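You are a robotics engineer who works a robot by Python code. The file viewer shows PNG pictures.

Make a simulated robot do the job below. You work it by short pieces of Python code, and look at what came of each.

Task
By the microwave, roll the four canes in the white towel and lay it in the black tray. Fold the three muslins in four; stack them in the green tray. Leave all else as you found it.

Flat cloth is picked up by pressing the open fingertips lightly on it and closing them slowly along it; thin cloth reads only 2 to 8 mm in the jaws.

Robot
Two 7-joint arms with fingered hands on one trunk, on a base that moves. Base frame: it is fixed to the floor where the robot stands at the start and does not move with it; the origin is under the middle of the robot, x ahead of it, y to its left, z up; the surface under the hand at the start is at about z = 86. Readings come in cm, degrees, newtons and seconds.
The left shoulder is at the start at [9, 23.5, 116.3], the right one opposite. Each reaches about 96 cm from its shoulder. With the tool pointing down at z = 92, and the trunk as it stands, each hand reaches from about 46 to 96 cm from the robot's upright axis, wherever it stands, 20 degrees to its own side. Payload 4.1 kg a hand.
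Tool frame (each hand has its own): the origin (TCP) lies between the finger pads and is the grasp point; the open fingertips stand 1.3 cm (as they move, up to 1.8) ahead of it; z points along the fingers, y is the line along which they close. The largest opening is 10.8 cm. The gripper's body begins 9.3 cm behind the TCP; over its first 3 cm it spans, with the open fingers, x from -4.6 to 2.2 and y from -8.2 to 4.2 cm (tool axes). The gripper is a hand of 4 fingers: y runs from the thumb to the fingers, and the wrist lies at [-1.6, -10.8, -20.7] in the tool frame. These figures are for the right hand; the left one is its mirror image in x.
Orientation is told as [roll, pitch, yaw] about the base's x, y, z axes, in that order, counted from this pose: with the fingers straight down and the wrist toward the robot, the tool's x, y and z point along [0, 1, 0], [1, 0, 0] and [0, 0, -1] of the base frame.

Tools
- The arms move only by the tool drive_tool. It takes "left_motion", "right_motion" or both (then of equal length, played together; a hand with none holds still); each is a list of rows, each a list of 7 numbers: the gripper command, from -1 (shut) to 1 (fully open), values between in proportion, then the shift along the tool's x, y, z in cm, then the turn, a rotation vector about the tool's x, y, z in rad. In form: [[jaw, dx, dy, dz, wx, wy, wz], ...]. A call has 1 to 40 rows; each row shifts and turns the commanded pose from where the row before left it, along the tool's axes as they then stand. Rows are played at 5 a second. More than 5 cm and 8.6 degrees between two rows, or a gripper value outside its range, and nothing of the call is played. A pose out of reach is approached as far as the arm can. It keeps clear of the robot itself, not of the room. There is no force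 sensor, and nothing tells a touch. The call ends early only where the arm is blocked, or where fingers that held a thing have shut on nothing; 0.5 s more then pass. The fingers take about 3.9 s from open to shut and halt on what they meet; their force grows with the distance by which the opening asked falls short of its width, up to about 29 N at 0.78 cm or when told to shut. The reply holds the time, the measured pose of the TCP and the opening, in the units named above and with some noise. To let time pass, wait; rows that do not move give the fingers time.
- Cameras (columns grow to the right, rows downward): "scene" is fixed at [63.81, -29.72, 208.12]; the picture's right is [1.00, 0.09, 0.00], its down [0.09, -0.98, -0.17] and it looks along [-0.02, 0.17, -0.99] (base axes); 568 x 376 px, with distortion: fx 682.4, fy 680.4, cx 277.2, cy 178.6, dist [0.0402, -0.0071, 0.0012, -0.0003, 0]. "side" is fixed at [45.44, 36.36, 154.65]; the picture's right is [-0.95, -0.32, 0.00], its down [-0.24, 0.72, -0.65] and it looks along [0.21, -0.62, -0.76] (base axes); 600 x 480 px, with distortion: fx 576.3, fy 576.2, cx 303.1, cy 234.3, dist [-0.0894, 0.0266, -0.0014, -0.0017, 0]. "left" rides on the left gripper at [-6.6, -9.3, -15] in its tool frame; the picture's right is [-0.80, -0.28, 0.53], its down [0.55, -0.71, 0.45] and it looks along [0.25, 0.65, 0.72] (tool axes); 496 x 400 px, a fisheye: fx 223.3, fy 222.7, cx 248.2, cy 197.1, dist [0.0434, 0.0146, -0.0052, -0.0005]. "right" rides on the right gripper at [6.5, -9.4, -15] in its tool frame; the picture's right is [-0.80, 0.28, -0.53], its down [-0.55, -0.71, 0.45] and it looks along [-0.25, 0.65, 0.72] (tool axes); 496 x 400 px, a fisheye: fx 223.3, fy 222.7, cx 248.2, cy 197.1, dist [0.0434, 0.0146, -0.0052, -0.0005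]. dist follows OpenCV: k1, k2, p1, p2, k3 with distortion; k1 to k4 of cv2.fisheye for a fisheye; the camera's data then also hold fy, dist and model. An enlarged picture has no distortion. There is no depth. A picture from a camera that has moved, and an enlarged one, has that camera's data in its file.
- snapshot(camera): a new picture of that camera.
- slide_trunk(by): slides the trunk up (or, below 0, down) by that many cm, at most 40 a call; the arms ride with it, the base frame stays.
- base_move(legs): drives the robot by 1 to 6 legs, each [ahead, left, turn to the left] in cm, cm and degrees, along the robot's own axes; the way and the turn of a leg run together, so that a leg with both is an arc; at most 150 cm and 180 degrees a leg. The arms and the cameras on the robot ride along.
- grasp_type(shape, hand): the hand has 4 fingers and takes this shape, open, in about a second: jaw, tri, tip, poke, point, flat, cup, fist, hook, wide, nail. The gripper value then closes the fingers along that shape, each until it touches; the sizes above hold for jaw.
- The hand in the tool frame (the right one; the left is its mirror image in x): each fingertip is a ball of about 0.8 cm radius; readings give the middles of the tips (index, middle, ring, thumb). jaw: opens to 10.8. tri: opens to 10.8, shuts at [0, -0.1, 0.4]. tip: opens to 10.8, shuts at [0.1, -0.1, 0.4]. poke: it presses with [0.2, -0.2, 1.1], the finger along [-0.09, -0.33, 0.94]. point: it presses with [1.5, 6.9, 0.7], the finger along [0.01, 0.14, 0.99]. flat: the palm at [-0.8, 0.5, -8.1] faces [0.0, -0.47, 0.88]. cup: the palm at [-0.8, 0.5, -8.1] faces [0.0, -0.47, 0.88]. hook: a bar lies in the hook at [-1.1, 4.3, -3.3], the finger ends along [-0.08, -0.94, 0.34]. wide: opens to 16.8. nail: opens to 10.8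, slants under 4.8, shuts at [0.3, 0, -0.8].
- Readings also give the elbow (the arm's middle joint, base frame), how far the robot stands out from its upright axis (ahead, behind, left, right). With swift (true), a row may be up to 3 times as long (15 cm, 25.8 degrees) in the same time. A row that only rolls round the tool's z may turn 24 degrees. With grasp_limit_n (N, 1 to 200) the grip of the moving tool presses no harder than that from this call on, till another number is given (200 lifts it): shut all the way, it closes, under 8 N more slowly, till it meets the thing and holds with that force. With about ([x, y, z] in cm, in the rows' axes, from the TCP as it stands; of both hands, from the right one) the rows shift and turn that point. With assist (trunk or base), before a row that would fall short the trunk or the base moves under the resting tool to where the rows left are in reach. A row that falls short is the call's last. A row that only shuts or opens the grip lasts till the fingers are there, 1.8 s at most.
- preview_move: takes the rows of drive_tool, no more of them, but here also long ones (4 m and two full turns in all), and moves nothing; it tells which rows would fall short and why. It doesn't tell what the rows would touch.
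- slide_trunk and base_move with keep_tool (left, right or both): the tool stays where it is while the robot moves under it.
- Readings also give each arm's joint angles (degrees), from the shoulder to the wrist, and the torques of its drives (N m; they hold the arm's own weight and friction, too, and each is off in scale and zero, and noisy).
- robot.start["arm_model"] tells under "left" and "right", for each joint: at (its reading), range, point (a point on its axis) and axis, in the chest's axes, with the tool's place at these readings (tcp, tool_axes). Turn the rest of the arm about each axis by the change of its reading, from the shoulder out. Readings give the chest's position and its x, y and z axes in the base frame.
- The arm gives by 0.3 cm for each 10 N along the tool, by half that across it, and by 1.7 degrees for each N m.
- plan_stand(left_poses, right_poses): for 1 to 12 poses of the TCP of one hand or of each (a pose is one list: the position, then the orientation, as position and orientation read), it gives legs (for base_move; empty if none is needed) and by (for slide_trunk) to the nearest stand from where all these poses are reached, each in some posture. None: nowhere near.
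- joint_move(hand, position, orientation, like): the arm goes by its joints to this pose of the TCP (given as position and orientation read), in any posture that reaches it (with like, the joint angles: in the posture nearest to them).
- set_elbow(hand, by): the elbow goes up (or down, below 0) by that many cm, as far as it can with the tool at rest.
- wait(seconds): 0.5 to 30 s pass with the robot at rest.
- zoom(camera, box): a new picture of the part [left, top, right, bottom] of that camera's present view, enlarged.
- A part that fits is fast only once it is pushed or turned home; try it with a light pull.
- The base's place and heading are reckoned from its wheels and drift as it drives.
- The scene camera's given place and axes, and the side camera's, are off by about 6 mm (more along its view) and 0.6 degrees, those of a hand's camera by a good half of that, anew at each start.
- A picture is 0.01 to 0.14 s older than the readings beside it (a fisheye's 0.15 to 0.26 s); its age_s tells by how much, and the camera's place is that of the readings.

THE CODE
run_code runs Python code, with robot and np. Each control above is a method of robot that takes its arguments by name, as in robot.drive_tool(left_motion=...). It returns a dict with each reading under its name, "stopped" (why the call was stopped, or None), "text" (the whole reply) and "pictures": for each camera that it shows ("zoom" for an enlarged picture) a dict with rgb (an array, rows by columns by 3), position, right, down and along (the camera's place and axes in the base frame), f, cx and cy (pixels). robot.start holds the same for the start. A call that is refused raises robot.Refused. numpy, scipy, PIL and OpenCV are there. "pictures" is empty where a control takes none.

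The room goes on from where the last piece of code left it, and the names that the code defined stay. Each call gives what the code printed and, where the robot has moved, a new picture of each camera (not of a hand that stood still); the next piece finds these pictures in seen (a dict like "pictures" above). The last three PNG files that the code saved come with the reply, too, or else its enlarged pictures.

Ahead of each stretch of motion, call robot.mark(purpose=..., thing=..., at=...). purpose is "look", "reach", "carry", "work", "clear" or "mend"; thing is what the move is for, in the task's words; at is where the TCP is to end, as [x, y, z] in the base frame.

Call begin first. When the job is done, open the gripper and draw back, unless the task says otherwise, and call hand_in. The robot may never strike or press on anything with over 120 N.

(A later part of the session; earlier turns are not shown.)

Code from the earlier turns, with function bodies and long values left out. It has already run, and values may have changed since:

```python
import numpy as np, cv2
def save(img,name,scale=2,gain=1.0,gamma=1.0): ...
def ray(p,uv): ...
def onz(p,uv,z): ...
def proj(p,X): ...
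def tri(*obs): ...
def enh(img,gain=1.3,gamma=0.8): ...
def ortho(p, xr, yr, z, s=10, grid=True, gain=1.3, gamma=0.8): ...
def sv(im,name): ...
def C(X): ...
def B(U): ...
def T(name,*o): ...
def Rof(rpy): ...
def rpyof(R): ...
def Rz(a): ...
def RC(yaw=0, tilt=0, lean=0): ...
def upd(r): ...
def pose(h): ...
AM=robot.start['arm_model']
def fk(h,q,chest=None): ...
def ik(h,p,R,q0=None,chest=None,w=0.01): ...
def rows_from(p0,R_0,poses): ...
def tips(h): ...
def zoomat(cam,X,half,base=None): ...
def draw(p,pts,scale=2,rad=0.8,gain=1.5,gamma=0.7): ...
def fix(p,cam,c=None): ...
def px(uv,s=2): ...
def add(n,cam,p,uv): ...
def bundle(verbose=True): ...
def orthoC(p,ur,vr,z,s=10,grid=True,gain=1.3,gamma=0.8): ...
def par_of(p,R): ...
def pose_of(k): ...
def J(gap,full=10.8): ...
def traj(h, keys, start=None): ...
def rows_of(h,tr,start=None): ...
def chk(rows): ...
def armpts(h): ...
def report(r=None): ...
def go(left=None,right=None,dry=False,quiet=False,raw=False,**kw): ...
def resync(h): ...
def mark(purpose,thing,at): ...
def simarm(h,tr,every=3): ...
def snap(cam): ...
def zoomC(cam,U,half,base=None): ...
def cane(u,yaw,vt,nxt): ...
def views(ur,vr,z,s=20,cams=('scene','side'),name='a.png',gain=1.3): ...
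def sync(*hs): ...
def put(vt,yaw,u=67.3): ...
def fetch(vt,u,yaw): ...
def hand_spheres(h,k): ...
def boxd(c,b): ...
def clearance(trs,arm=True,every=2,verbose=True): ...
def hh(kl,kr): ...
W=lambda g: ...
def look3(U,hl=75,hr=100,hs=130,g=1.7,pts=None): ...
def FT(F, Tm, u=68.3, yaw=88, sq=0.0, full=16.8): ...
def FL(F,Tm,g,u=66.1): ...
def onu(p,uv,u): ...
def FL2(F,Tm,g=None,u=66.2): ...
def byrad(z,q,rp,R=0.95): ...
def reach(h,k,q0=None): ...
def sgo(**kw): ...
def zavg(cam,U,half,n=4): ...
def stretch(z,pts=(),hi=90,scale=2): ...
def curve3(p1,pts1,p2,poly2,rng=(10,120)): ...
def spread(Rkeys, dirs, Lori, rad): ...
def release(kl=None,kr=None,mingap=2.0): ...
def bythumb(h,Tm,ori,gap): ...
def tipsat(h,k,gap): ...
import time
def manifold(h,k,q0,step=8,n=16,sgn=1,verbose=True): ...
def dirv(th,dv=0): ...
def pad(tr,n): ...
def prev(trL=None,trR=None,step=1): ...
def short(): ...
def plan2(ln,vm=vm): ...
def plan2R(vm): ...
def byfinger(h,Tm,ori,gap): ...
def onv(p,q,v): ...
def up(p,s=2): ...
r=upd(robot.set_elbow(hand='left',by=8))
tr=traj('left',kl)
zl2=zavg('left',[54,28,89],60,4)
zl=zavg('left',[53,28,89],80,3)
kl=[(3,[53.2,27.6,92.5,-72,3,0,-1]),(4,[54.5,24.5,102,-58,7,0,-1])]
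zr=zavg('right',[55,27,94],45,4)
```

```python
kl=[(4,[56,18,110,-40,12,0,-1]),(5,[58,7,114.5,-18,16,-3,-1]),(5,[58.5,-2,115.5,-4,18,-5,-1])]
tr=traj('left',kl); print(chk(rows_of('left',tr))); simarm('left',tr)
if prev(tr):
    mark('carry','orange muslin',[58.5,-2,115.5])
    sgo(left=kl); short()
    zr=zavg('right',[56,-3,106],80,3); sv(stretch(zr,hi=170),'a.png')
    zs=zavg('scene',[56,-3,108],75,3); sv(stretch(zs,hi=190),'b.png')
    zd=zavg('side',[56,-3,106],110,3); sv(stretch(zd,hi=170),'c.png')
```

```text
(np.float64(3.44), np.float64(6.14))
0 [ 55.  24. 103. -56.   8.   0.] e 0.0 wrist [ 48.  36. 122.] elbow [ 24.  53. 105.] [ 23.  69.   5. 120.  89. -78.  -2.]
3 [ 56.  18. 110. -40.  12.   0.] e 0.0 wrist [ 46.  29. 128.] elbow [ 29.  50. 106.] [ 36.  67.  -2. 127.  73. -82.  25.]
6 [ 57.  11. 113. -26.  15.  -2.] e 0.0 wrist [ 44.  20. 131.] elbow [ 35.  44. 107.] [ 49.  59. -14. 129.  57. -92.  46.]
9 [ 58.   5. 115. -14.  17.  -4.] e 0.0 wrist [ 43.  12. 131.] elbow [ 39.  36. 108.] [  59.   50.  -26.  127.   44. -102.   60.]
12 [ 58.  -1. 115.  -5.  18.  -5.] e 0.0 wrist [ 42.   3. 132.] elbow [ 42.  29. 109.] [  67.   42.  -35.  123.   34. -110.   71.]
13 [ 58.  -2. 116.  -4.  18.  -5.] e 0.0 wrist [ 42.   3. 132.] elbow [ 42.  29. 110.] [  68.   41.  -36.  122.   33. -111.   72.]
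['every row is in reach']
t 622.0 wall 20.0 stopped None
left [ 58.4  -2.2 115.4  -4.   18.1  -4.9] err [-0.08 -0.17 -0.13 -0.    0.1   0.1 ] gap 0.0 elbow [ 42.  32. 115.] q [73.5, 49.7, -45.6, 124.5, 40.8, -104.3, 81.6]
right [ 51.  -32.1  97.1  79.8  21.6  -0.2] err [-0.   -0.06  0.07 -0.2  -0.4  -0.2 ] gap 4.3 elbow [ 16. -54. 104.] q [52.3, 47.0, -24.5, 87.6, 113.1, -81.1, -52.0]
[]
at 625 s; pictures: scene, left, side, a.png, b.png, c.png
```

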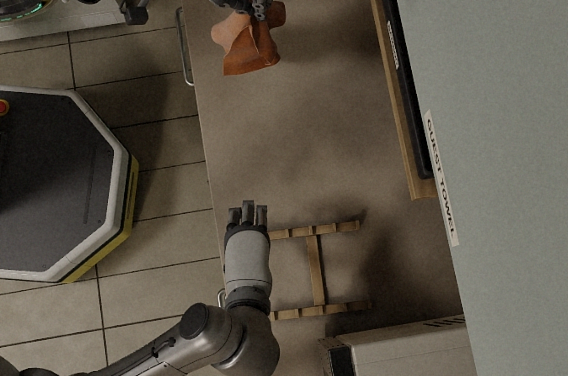

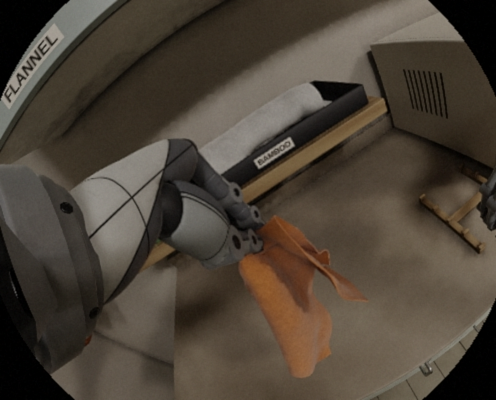

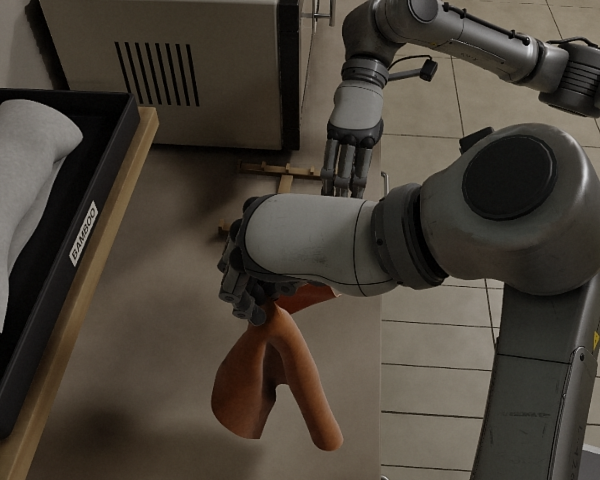

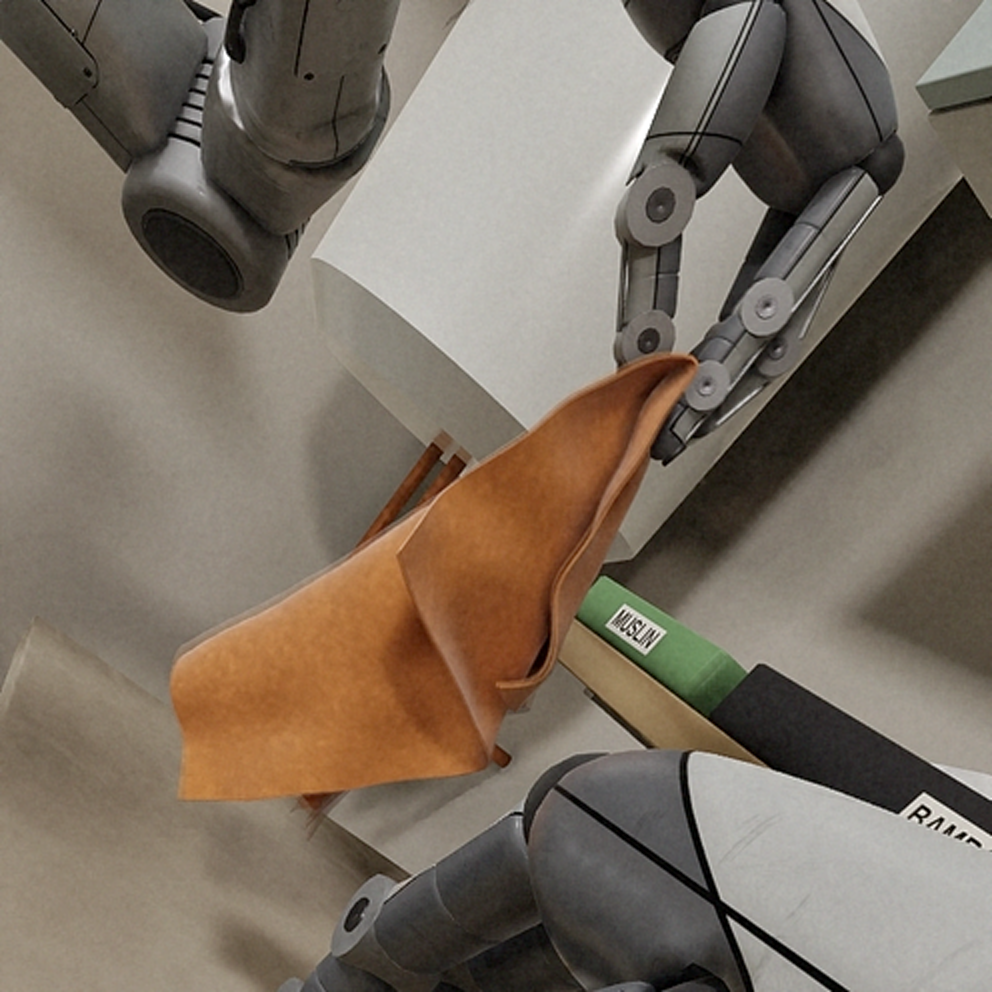

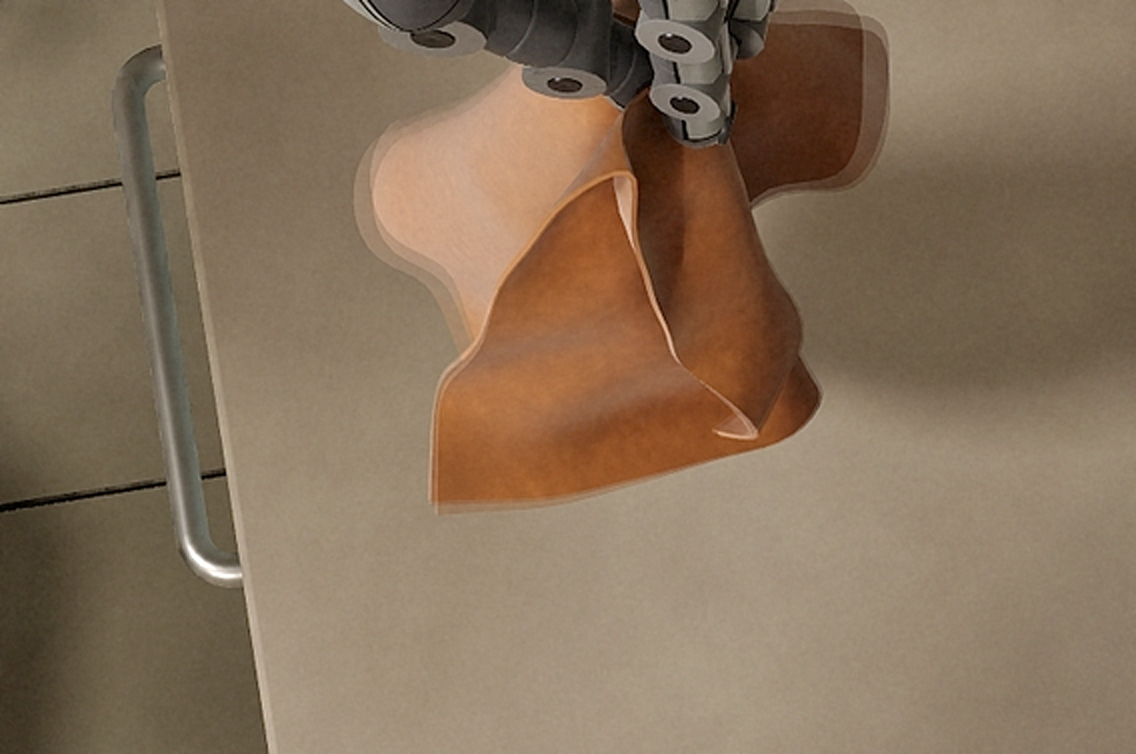

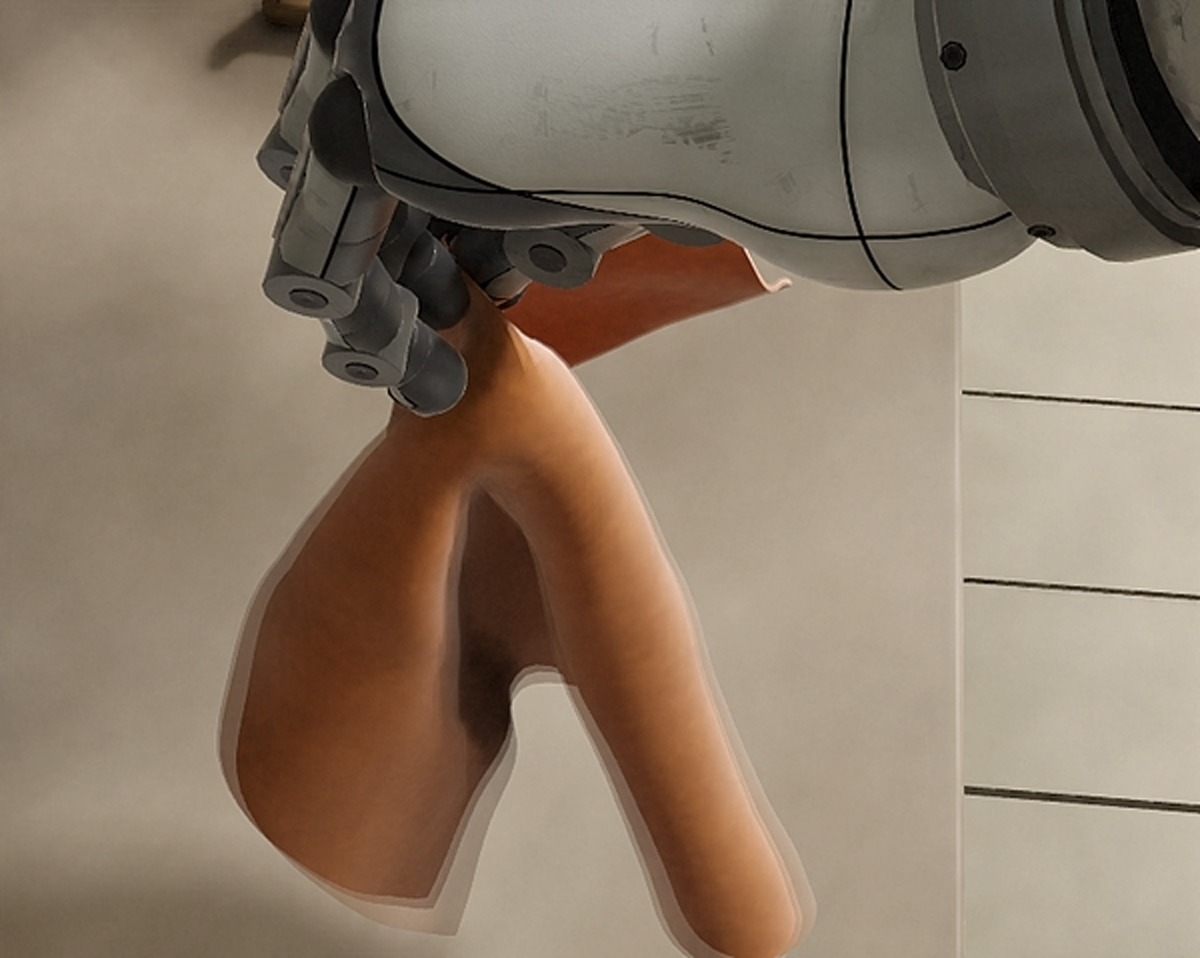

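```python
time.sleep(3)
zr=zavg('right',[54,-8,108],60,3); sv(stretch(zr,hi=170),'a.png')
zs=zavg('scene',[54,-8,108],55,3); sv(stretch(zs,hi=190),'b.png')
zl=zavg('left',[54,-8,108],90,3); sv(stretch(zl,hi=190),'c.png')
```

```text
at 627 s; pictures: a.png, b.png, c.png
```

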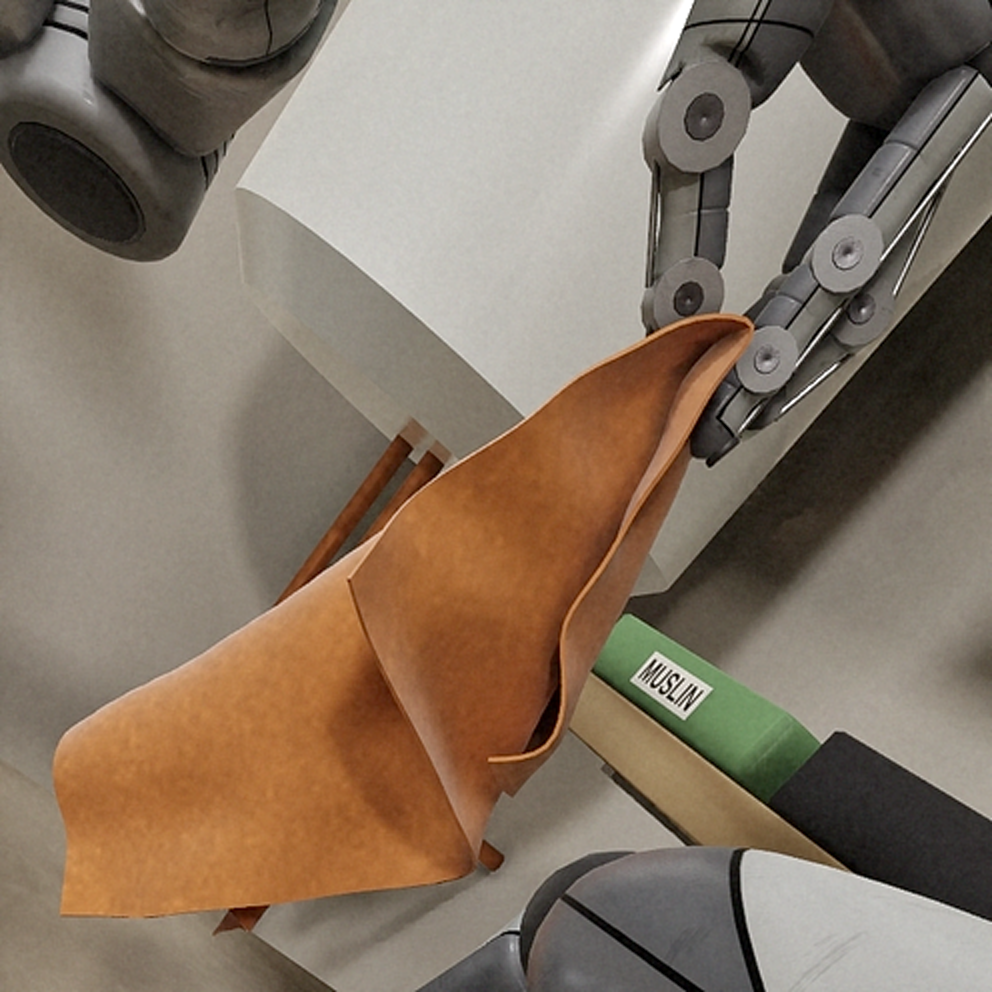

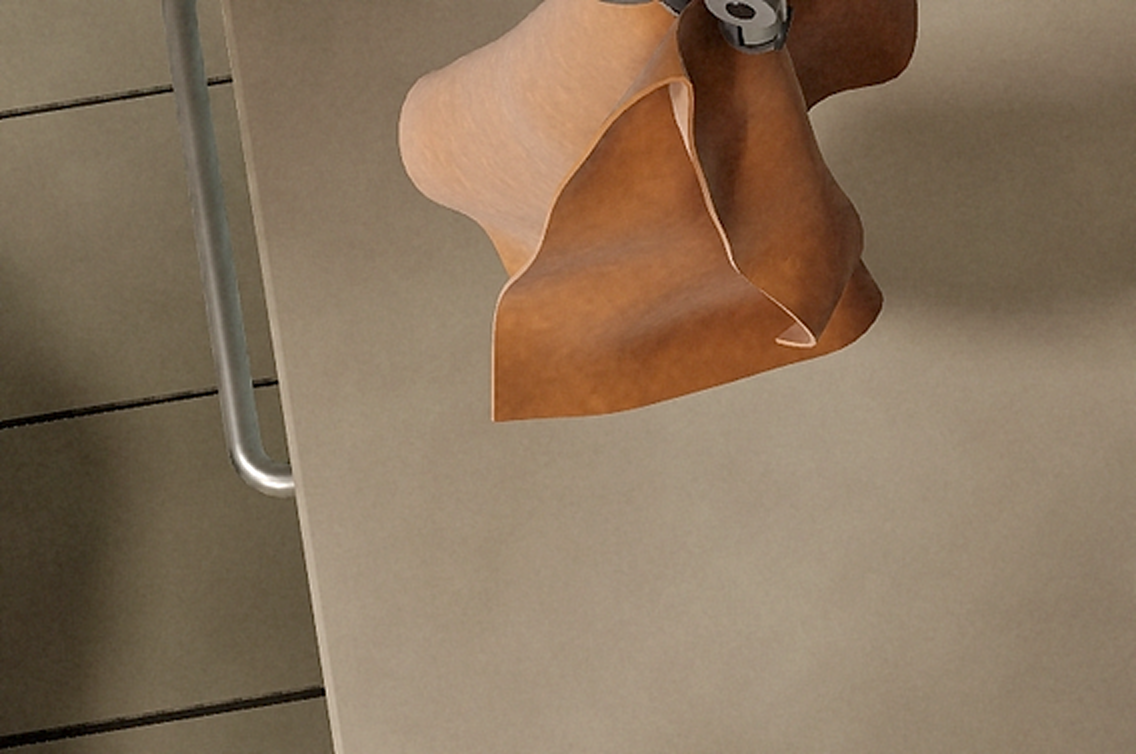

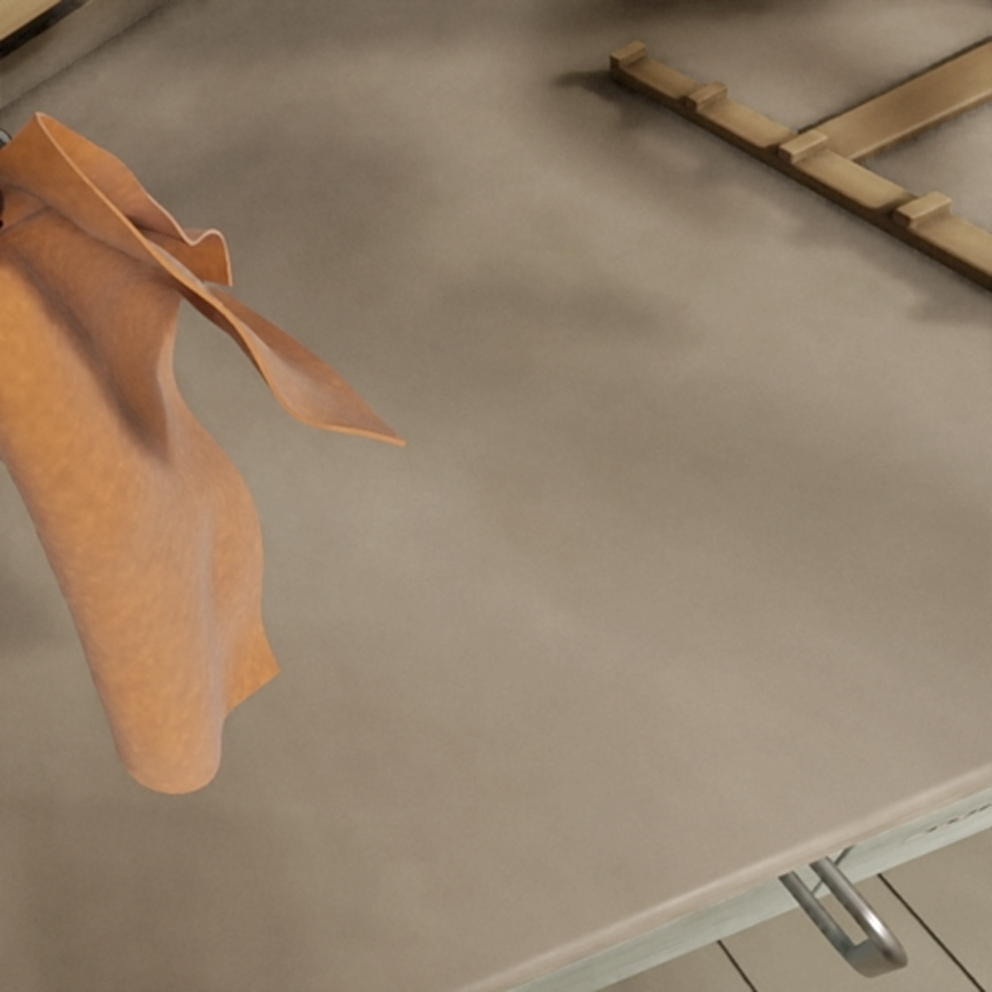

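```python
A=T('A',(zr,px((350,580))),(zs,px((493,421))),(zl,px((405,443))))
T('A rs',(zr,px((350,580))),(zs,px((493,421)))); T('A rl',(zr,px((350,580))),(zl,px((405,443))))
Bc=T('B',(zr,px((489,760))),(zs,px((777,341))),(zl,px((231,285))))
T('apex',(zr,px((750,322))),(zs,px((685,80))),(zl,px((40,114))))
T('D',(zr,px((62,914))),(zl,px((279,672))))
e1=curve3(zs,[(494,380),(496,320),(505,288),(540,250),(560,190),(610,118)],zr,[(350,580),(385,530),(415,495),(470,455),(530,420),(580,375),(650,335),(700,316)],rng=(80,120))
e2=curve3(zs,[(540,418),(600,414),(660,400),(740,378),(820,355),(883,300)],zr,[(350,580),(358,620),(380,670),(420,740),(455,810),(475,865)],rng=(80,120))
```

```text
A [ 52.43   4.37 106.57] ctr [ 51.97  -8.17 106.57] [0.09, 0.12, 0.03]
A rs [ 52.44   4.36 106.59] ctr [ 51.98  -8.18 106.59] [0.11, 0.11]
A rl [ 52.36   4.37 106.61] ctr [ 51.91  -8.16 106.61] [0.02, 0.02]
B [ 58.63   7.22 105.38] ctr [ 58.67  -6.87 105.38] [0.13, 0.14, 0.02]
apex [ 56.79   8.57 116.94] ctr [ 57.2   -5.12 116.94] [0.19, 0.2, 0.04]
D [51.53 11.81 92.75] ctr [52.86 -0.73 92.75] [0.01, 0.01]
(494, 380) [ 52.4  -8.7 110.5] px err 0.2
(496, 320) [ 52.6  -7.2 110.1] px err 0.2
(505, 288) [ 52.9  -6.7 110.6] px err 0.4
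(540, 250) [ 53.8  -7.  113.5] px err 0.2
(560, 190) [ 54.5  -6.1 114.3] px err 0.5
(610, 118) [ 55.7  -5.4 116.2] px err 0.3
(540, 418) [ 53.1  -8.  105.8] px err 0.4
(600, 414) [ 54.5  -8.  105.3] px err 0.5
(660, 400) [ 55.9  -7.7 104.8] px err 0.4
(740, 378) [ 57.9  -7.2 104.2] px err 0.4
(820, 355) [ 59.8  -6.7 103.3] px err 0.2
(883, 300) [ 61.5  -5.4 102.7] px err 6.2
at 627 s; pictures: none, as the robot has not moved
```

```python
print(AM['left']['range'],AM['right']['range'])
Ac=np.array([51.95,-8.17,106.57]); d1=np.array([52.7,-6.9,110.3])-Ac; d1/=np.linalg.norm(d1); d2=np.array([55.9,-7.7,104.8])-Ac; d2/=np.linalg.norm(d2)
G=Ac+1.55*(d1+d2); print(d1,d2,G,np.degrees(np.arccos(d1@d2)),np.cross(d1,d2))
for yaw,tilt,lean in [(-40,10,55),(-55,12,55),(-65,12,55),(-77,15,55),(-65,12,45),(-65,12,66)]:
    k=list(G)+[yaw,tilt,lean,J(4)]
    z=C(B([0,0,0])+RC(yaw,tilt,lean)[:,2]).ravel()-C(B([0,0,0])).ravel()
    pre=list(G-7*z)+[yaw,tilt,lean,J(4)]
    tr=traj('right',[(8,[50,-27,103,20,16,20,J(4)]),(12,pre),(4,k)])
    print(yaw,tilt,lean,chk(rows_of('right',tr))); prev(None,tr); simarm('right',tr[-5:],4)
for k in ([58.5,-2,115.5,15,18,-5],[60,2,115.5,20,18,-5],[62,4,115.5,25,18,-5],[62,6,115.5,35,18,-5]):
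    tr=traj('left',[(8,k+[-1])]); print(k); prev(tr); simarm('left',tr,8)
```

```text
[[-66.0, 170.0], [-23.0, 147.0], [-147.0, 147.0], [2.0, 144.0], [-164.0, 164.0], [-115.0, 115.0], [-172.0, 172.0]] [[-66.0, 170.0], [-23.0, 147.0], [-147.0, 147.0], [2.0, 144.0], [-164.0, 164.0], [-115.0, 115.0], [-172.0, 172.0]]
[0.18698475 0.31662751 0.92993748] [ 0.90723607  0.10794961 -0.40653363] [ 53.64604227  -7.51190547 107.38127597] 100.03395314246926 [-0.22910612  0.91968842 -0.26707097]
-40 10 55 (np.float64(2.35), np.float64(9.47))
['every row is in reach']
0 [ 49. -11. 111. -40.  10.  55.] e 0.0 wrist [ 28. -17. 120.] elbow [ 18. -15.  88.] [ 39. -18. -19. 128. -17. -98.  65.]
4 [ 54.  -8. 107. -40.  10.  55.] e 0.0 wrist [ 33. -13. 116.] elbow [ 16. -15.  87.] [ 35. -19. -23. 118. -20. -86.  69.]
-55 12 55 (np.float64(2.39), np.float64(9.5))
['every row is in reach']
0 [ 48. -10. 111. -55.  12.  55.] e 0.0 wrist [ 26. -10. 119.] elbow [ 19. -17.  88.] [  40.  -14.  -33.  123.  -35. -102.   81.]
4 [ 54.  -8. 107. -55.  12.  55.] e 0.0 wrist [ 32.  -7. 115.] elbow [ 18. -17.  87.] [ 38. -14. -34. 112. -34. -91.  88.]
-65 12 55 (np.float64(2.39), np.float64(9.52))
['right hand would fall short: row 22, 23, 24 (row 22: the arm would meet the other arm; short by 1.6 cm and 0.0 degrees; another posture of the arm reaches the last pose; with assist the robot looks for a place from which the rows are in reach)']
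0 [ 48.  -9. 111. -65.  12.  55.] e 0.0 wrist [ 26.  -5. 119.] elbow [ 21. -19.  90.] [  46.  -10.  -41.  119.  -40. -111.   94.]
4 [ 54.  -8. 107. -65.  12.  55.] e 0.0 wrist [ 32.  -3. 115.] elbow [ 20. -20.  89.] [  44.   -9.  -41.  108.  -38. -101.  102.]
-77 15 55 (np.float64(2.4), np.float64(10.41))
['right hand would fall short: row 18, 19, 20, 21, 22, 23, 24 (row 18: the arm would meet the other arm; short by 0.6 cm and 2.0 degrees; another posture of the arm reaches the last pose; with assist the robot looks for a place from which the rows are in reach)']
0 [ 48.  -8. 111. -77.  15.  55.] e 0.0 wrist [ 27.   1. 119.] elbow [ 20. -15.  90.] [  46.  -17.  -42.  108.  -56. -112.   95.]
4 [ 54.  -8. 107. -77.  15.  55.] e 0.0 wrist [ 33.   1. 115.] elbow [ 20. -16.  89.] [  44.  -16.  -40.   98.  -52. -104.  104.]
-65 12 45 (np.float64(2.4), np.float64(9.52))
['right hand would fall short: row 18, 19, 20, 21, 22, 23, 24 (row 18: the arm would meet the other arm; short by 0.7 cm and 2.0 degrees; the last pose is in reach with the trunk moved by 5.0 cm; with assist the robot looks for a place from which the rows are in reach)']
0 [ 49.  -9. 112. -65.  12.  45.] e 0.53 wrist [ 29.  -3. 123.] elbow [ 21. -13.  92.] [  48.  -20.  -32.  111.  -46. -112.   80.]
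4 [ 54.  -8. 107. -65.  12.  45.] e 0.0 wrist [ 34.  -2. 118.] elbow [ 20. -14.  90.] [  45.  -19.  -32.  102.  -44. -104.   88.]
-65 12 66 (np.float64(2.39), np.float64(9.56))
['every row is in reach']
0 [ 48. -10. 110. -65.  12.  66.] e 0.0 wrist [ 25.  -7. 115.] elbow [ 15. -17.  85.] [ 32. -13. -41. 122. -47. -92.  95.]
4 [ 54.  -8. 107. -65.  12.  66.] e 0.0 wrist [ 31.  -5. 112.] elbow [ 16. -18.  85.] [ 34. -13. -39. 109. -46. -84. 103.]
[58.5, -2, 115.5, 15, 18, -5]
['every row is in reach']
0 [ 58.  -2. 116.  -3.  18.  -5.] e 0.0 wrist [ 42.   2. 132.] elbow [ 42.  32. 115.] [  74.   49.  -46.  123.   41. -104.   82.]
7 [ 58.  -2. 116.  15.  18.  -5.] e 0.0 wrist [ 42.  -3. 132.] elbow [ 42.  30. 123.] [  88.   51.  -63.  121.   47. -112.  105.]
[60, 2, 115.5, 20, 18, -5]
['every row is in reach']
0 [ 59.  -2. 116.  -3.  18.  -5.] e 0.0 wrist [ 42.   2. 132.] elbow [ 42.  32. 115.] [  74.   50.  -46.  123.   41. -104.   82.]
7 [ 60.   2. 116.  20.  18.  -5.] e 0.0 wrist [ 43.  -0. 132.] elbow [ 41.  33. 123.] [  87.   55.  -64.  121.   48. -112.  106.]
[62, 4, 115.5, 25, 18, -5]
['every row is in reach']
0 [ 59.  -2. 116.  -3.  18.  -5.] e 0.0 wrist [ 42.   2. 132.] elbow [ 42.  32. 115.] [  74.   50.  -46.  123.   41. -104.   82.]
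7 [ 62.   4. 116.  25.  18.  -5.] e 0.0 wrist [ 45.   0. 132.] elbow [ 41.  33. 124.] [  88.   56.  -66.  117.   48. -112.  107.]
[62, 6, 115.5, 35, 18, -5]
['every row is in reach']
0 [ 59.  -2. 116.  -2.  18.  -5.] e 0.0 wrist [ 42.   2. 132.] elbow [ 42.  32. 115.] [  74.   50.  -46.  123.   40. -105.   82.]
7 [ 62.   6. 116.  35.  18.  -5.] e 0.0 wrist [ 46.  -1. 132.] elbow [ 40.  33. 129.] [  98.   58.  -79.  116.   57. -112.  119.]
at 627 s; pictures: scene, side
```

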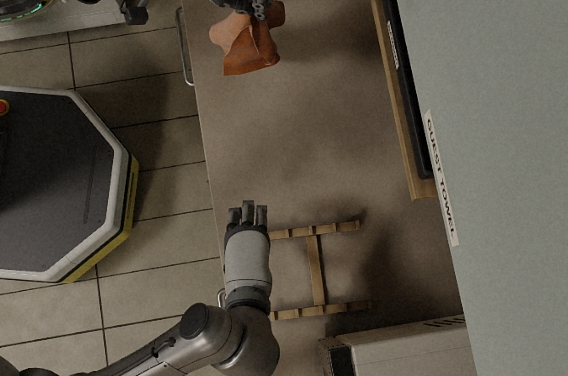

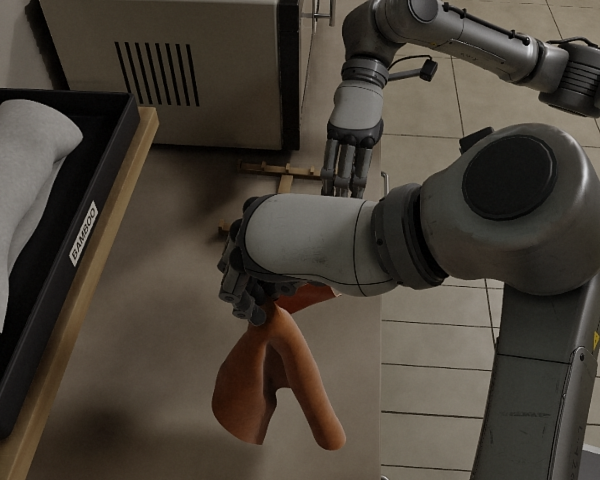

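```python
ori=(-52,10,62)
def axes(ori): 
    R=RC(*ori); o=C(B([0,0,0])).ravel(); return np.array([C(B([0,0,0])+R[:,i]).ravel()-o for i in range(3)])
ax=axes(ori); print(ax.round(2))
G=Ac+1.6*(d1+d2)
Gt=G-0.35*ax[2]-0.35*ax[0]   # thumb/index meeting point on G
kr=[(7,[50,-28,102,28,17,20,J(4.2)]),(8,[47.5,-18,108,-30,12,48,J(4)]),(4,list(Gt-5.5*np.array([0.88,0.45,-0.15]))+list(ori)+[J(4)]),(4,list(Gt)+list(ori)+[J(4)])]
tr=traj('right',kr); print(chk(rows_of('right',tr)),Gt); prev(None,tr); simarm('right',tr,3); clearance({'right':tr})
tp=[B(x) for x in tipsat('right',kr[-1][1],4)]
zr=zavg('right',[54,-8,108],60,2); sv(stretch(zr,tp+[B(Ac)],hi=170),'a.png')
zs=zavg('scene',[54,-8,108],55,2); sv(stretch(zs,tp+[B(Ac)],hi=190),'b.png')
zl=zavg('left',[54,-8,108],90,2); sv(stretch(zl,tp+[B(Ac)],hi=190),'c.png')
```

```text
[[ 0.28  0.41  0.87]
 [ 0.61 -0.78  0.17]
 [ 0.75  0.48 -0.46]]
(np.float64(2.27), np.float64(9.37)) [ 53.34025331  -7.80217661 107.26394616]
['every row is in reach']
0 [ 51. -32.  97.  78.  22.   1.] e 0.0 wrist [ 49. -50. 112.] elbow [ 16. -54. 103.] [ 52.  47. -25.  87. 113. -80. -51.]
3 [ 51. -30.  99.  56.  20.   9.] e 0.0 wrist [ 45. -47. 115.] elbow [ 14. -55. 103.] [ 49.  51. -26. 101. 102. -68. -22.]
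6 [ 50. -28. 102.  28.  17.  20.] e 0.0 wrist [ 40. -43. 117.] elbow [ 12. -56. 101.] [ 45.  50. -24. 115.  80. -63.  18.]
9 [ 49. -25. 105.   5.  15.  30.] e 0.0 wrist [ 35. -38. 118.] elbow [ 12. -53.  98.] [ 42.  45. -21. 125.  58. -70.  52.]
12 [ 48. -21. 107. -17.  13.  41.] e 0.0 wrist [ 30. -31. 119.] elbow [ 15. -48.  94.] [ 41.  34. -24. 135.  34. -84.  79.]
15 [ 48. -16. 108. -37.  11.  52.] e 0.0 wrist [ 27. -22. 117.] elbow [ 18. -40.  89.] [ 41.  20. -34. 137.   5. -95.  96.]
18 [ 49. -10. 108. -52.  10.  62.] e 0.0 wrist [ 26. -12. 114.] elbow [ 19. -32.  88.] [ 41.   9. -46. 129. -21. -98. 110.]
21 [ 53.  -8. 107. -52.  10.  62.] e 0.0 wrist [ 30. -10. 114.] elbow [ 20. -30.  89.] [ 44.   7. -46. 120. -20. -93. 112.]
22 [ 53.  -8. 107. -52.  10.  62.] e 0.0 wrist [ 31. -10. 114.] elbow [ 21. -30.  89.] [ 44.   7. -46. 119. -20. -92. 113.]
close: {} hands (6.7, 22, (np.int64(10), np.int64(10)))
at 627 s; pictures: scene, side, a.png, b.png, c.png
```

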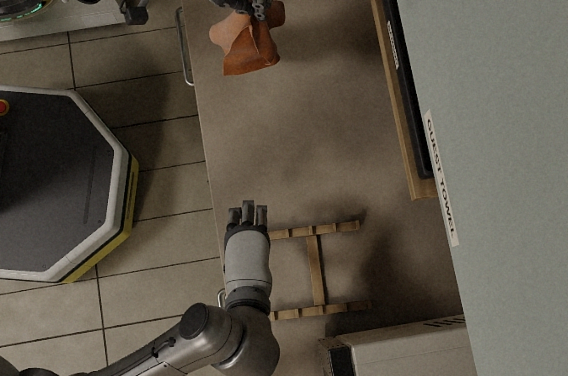

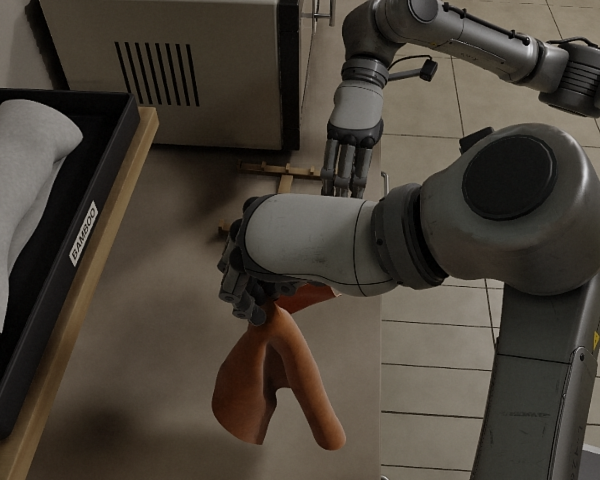

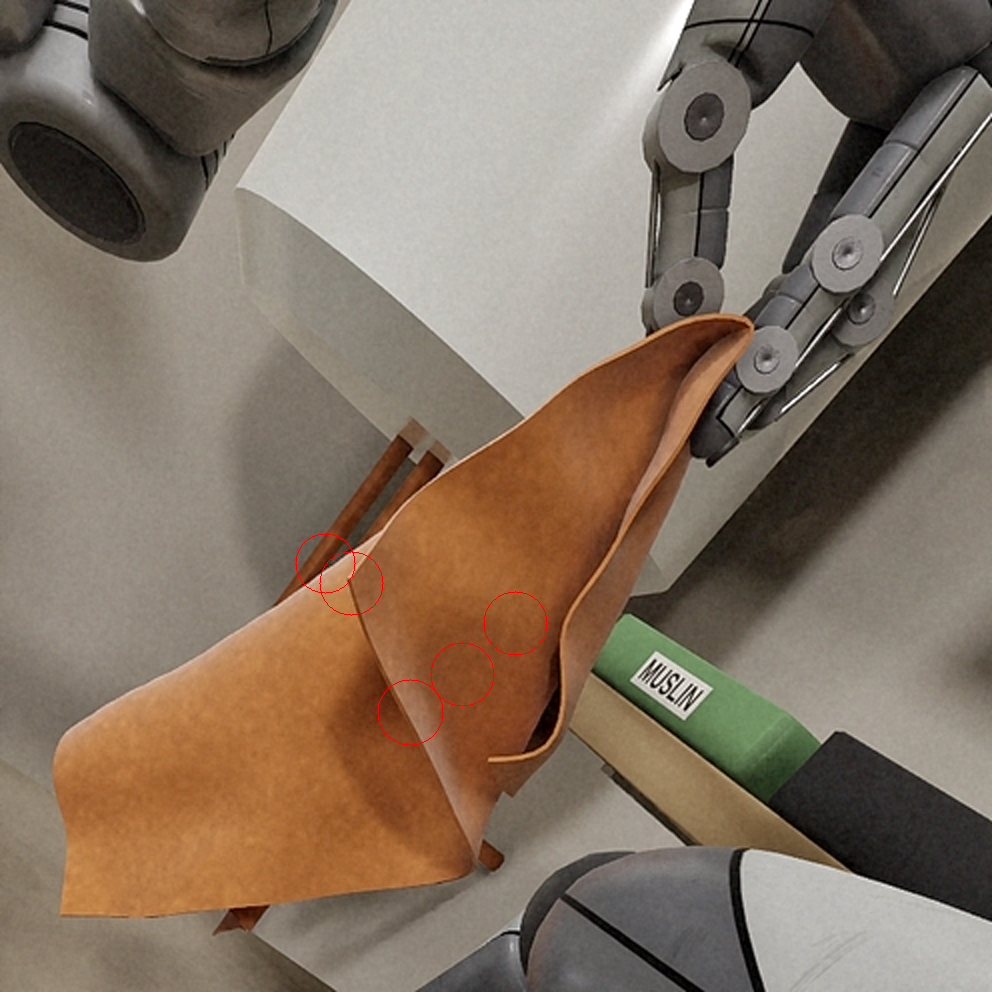

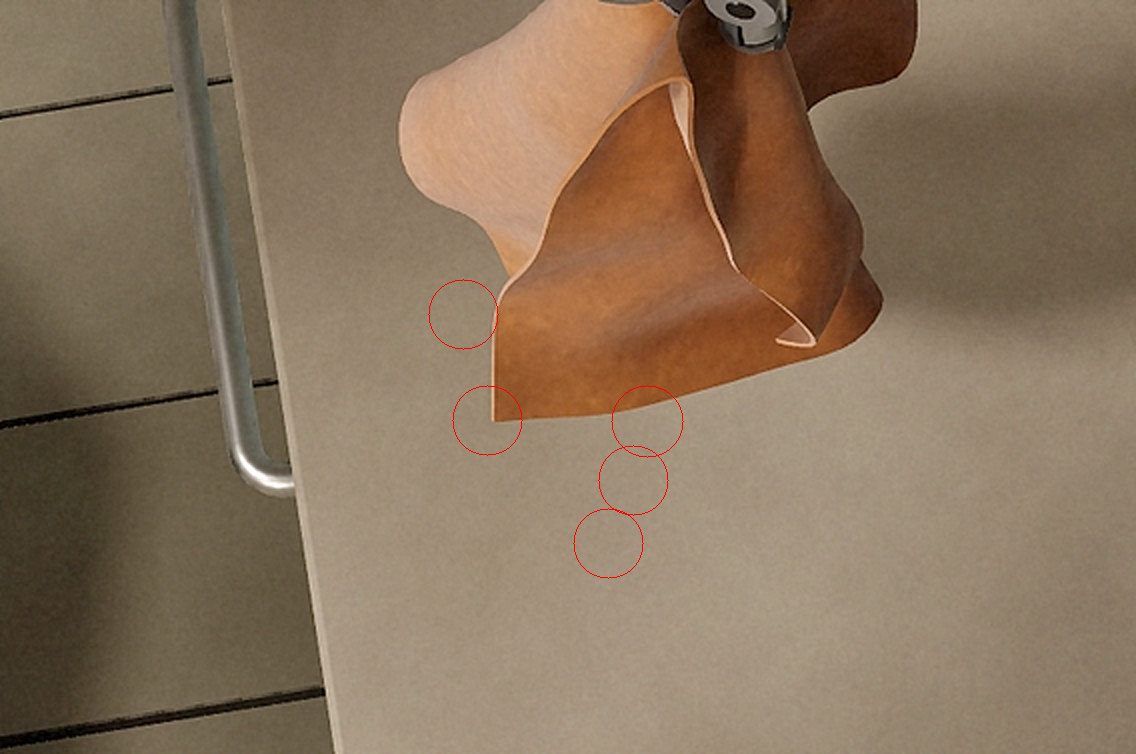

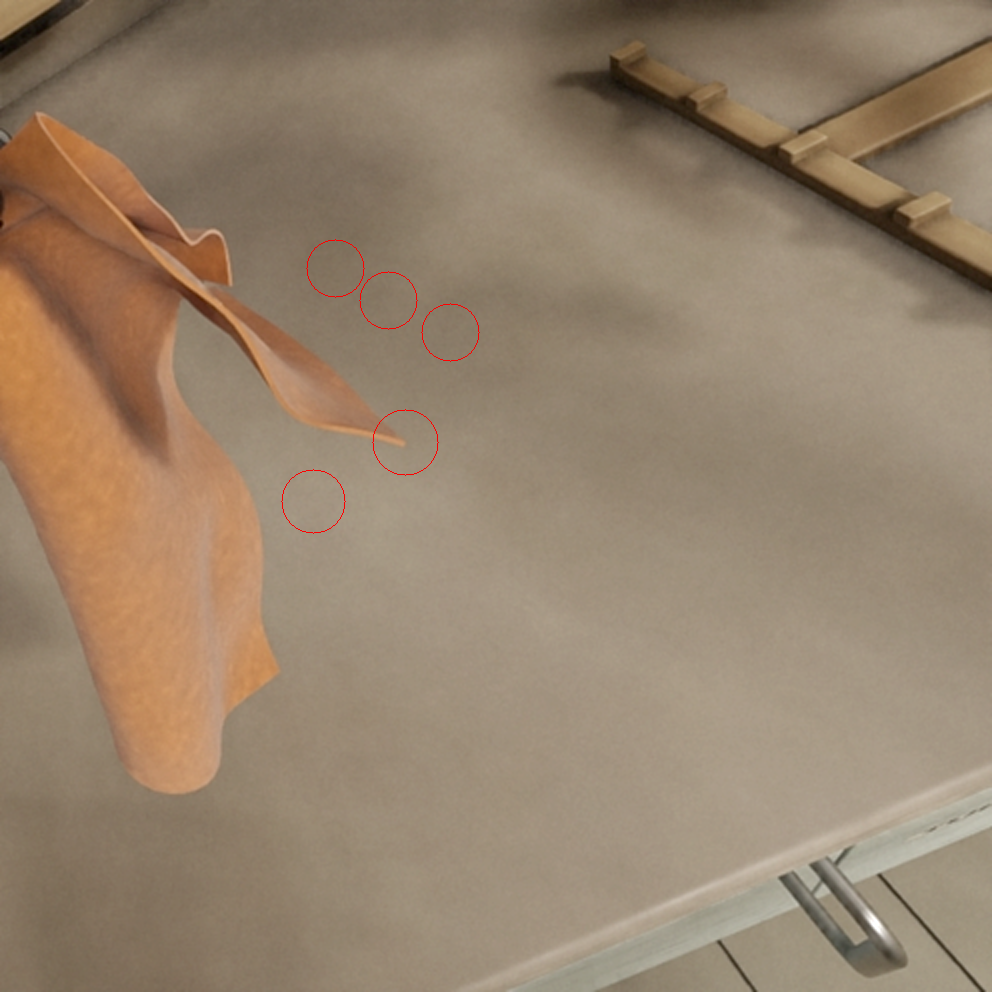

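```python
kr=[(8,[50,-28,102,28,17,20,J(4.2)]),(9,[47.5,-18,108,-30,12,48,J(4)]),(5,list(Gt-5.5*np.array([0.88,0.45,-0.15]))+list(ori)+[J(4)]),(4,list(Gt)+list(ori)+[J(3.8)])]
tr=traj('right',kr); print(chk(rows_of('right',tr)))
if prev(None,tr):
    mark('reach','orange muslin',Gt)
    sgo(right=kr); short()
    tp=tips('right'); print(C(tp).round(1))
    zr=zavg('right',[54,-8,108],90,2); sv(stretch(zr,[B(G)],hi=170),'a.png')
    zs=zavg('scene',[54,-8,108],55,2); sv(stretch(zs,[B(G)],hi=190),'b.png')
    zl=zavg('left',[54,-8,108],70,2); sv(stretch(zl,[B(G)],hi=190),'c.png')
```

```text
(np.float64(1.85), np.float64(8.23))
['every row is in reach']
t 633.4 wall 28.0 stopped None
left [ 58.5  -2.  115.4  -4.   18.   -5. ] err [-0.02 -0.02 -0.11  0.   -0.    0.  ] gap 0.0 elbow [ 42.  32. 115.] q [73.5, 49.7, -45.5, 124.3, 40.9, -104.2, 81.4]
right [ 53.3  -7.9 107.2 -52.1  10.3  61.9] err [-0.05 -0.05 -0.02 -0.1   0.3  -0.1 ] gap 3.89 elbow [ 22. -35.  92.] q [49.8, 14.2, -52.8, 120.8, -15.5, -95.3, 122.9]
[]
[[ 55.5  -9.4 108.2]
 [ 54.9 -10.2 106.7]
 [ 54.2 -11.1 105.3]
 [ 51.9  -5.7 106.4]]
at 633 s; pictures: scene, right, side, a.png, b.png, c.png
```

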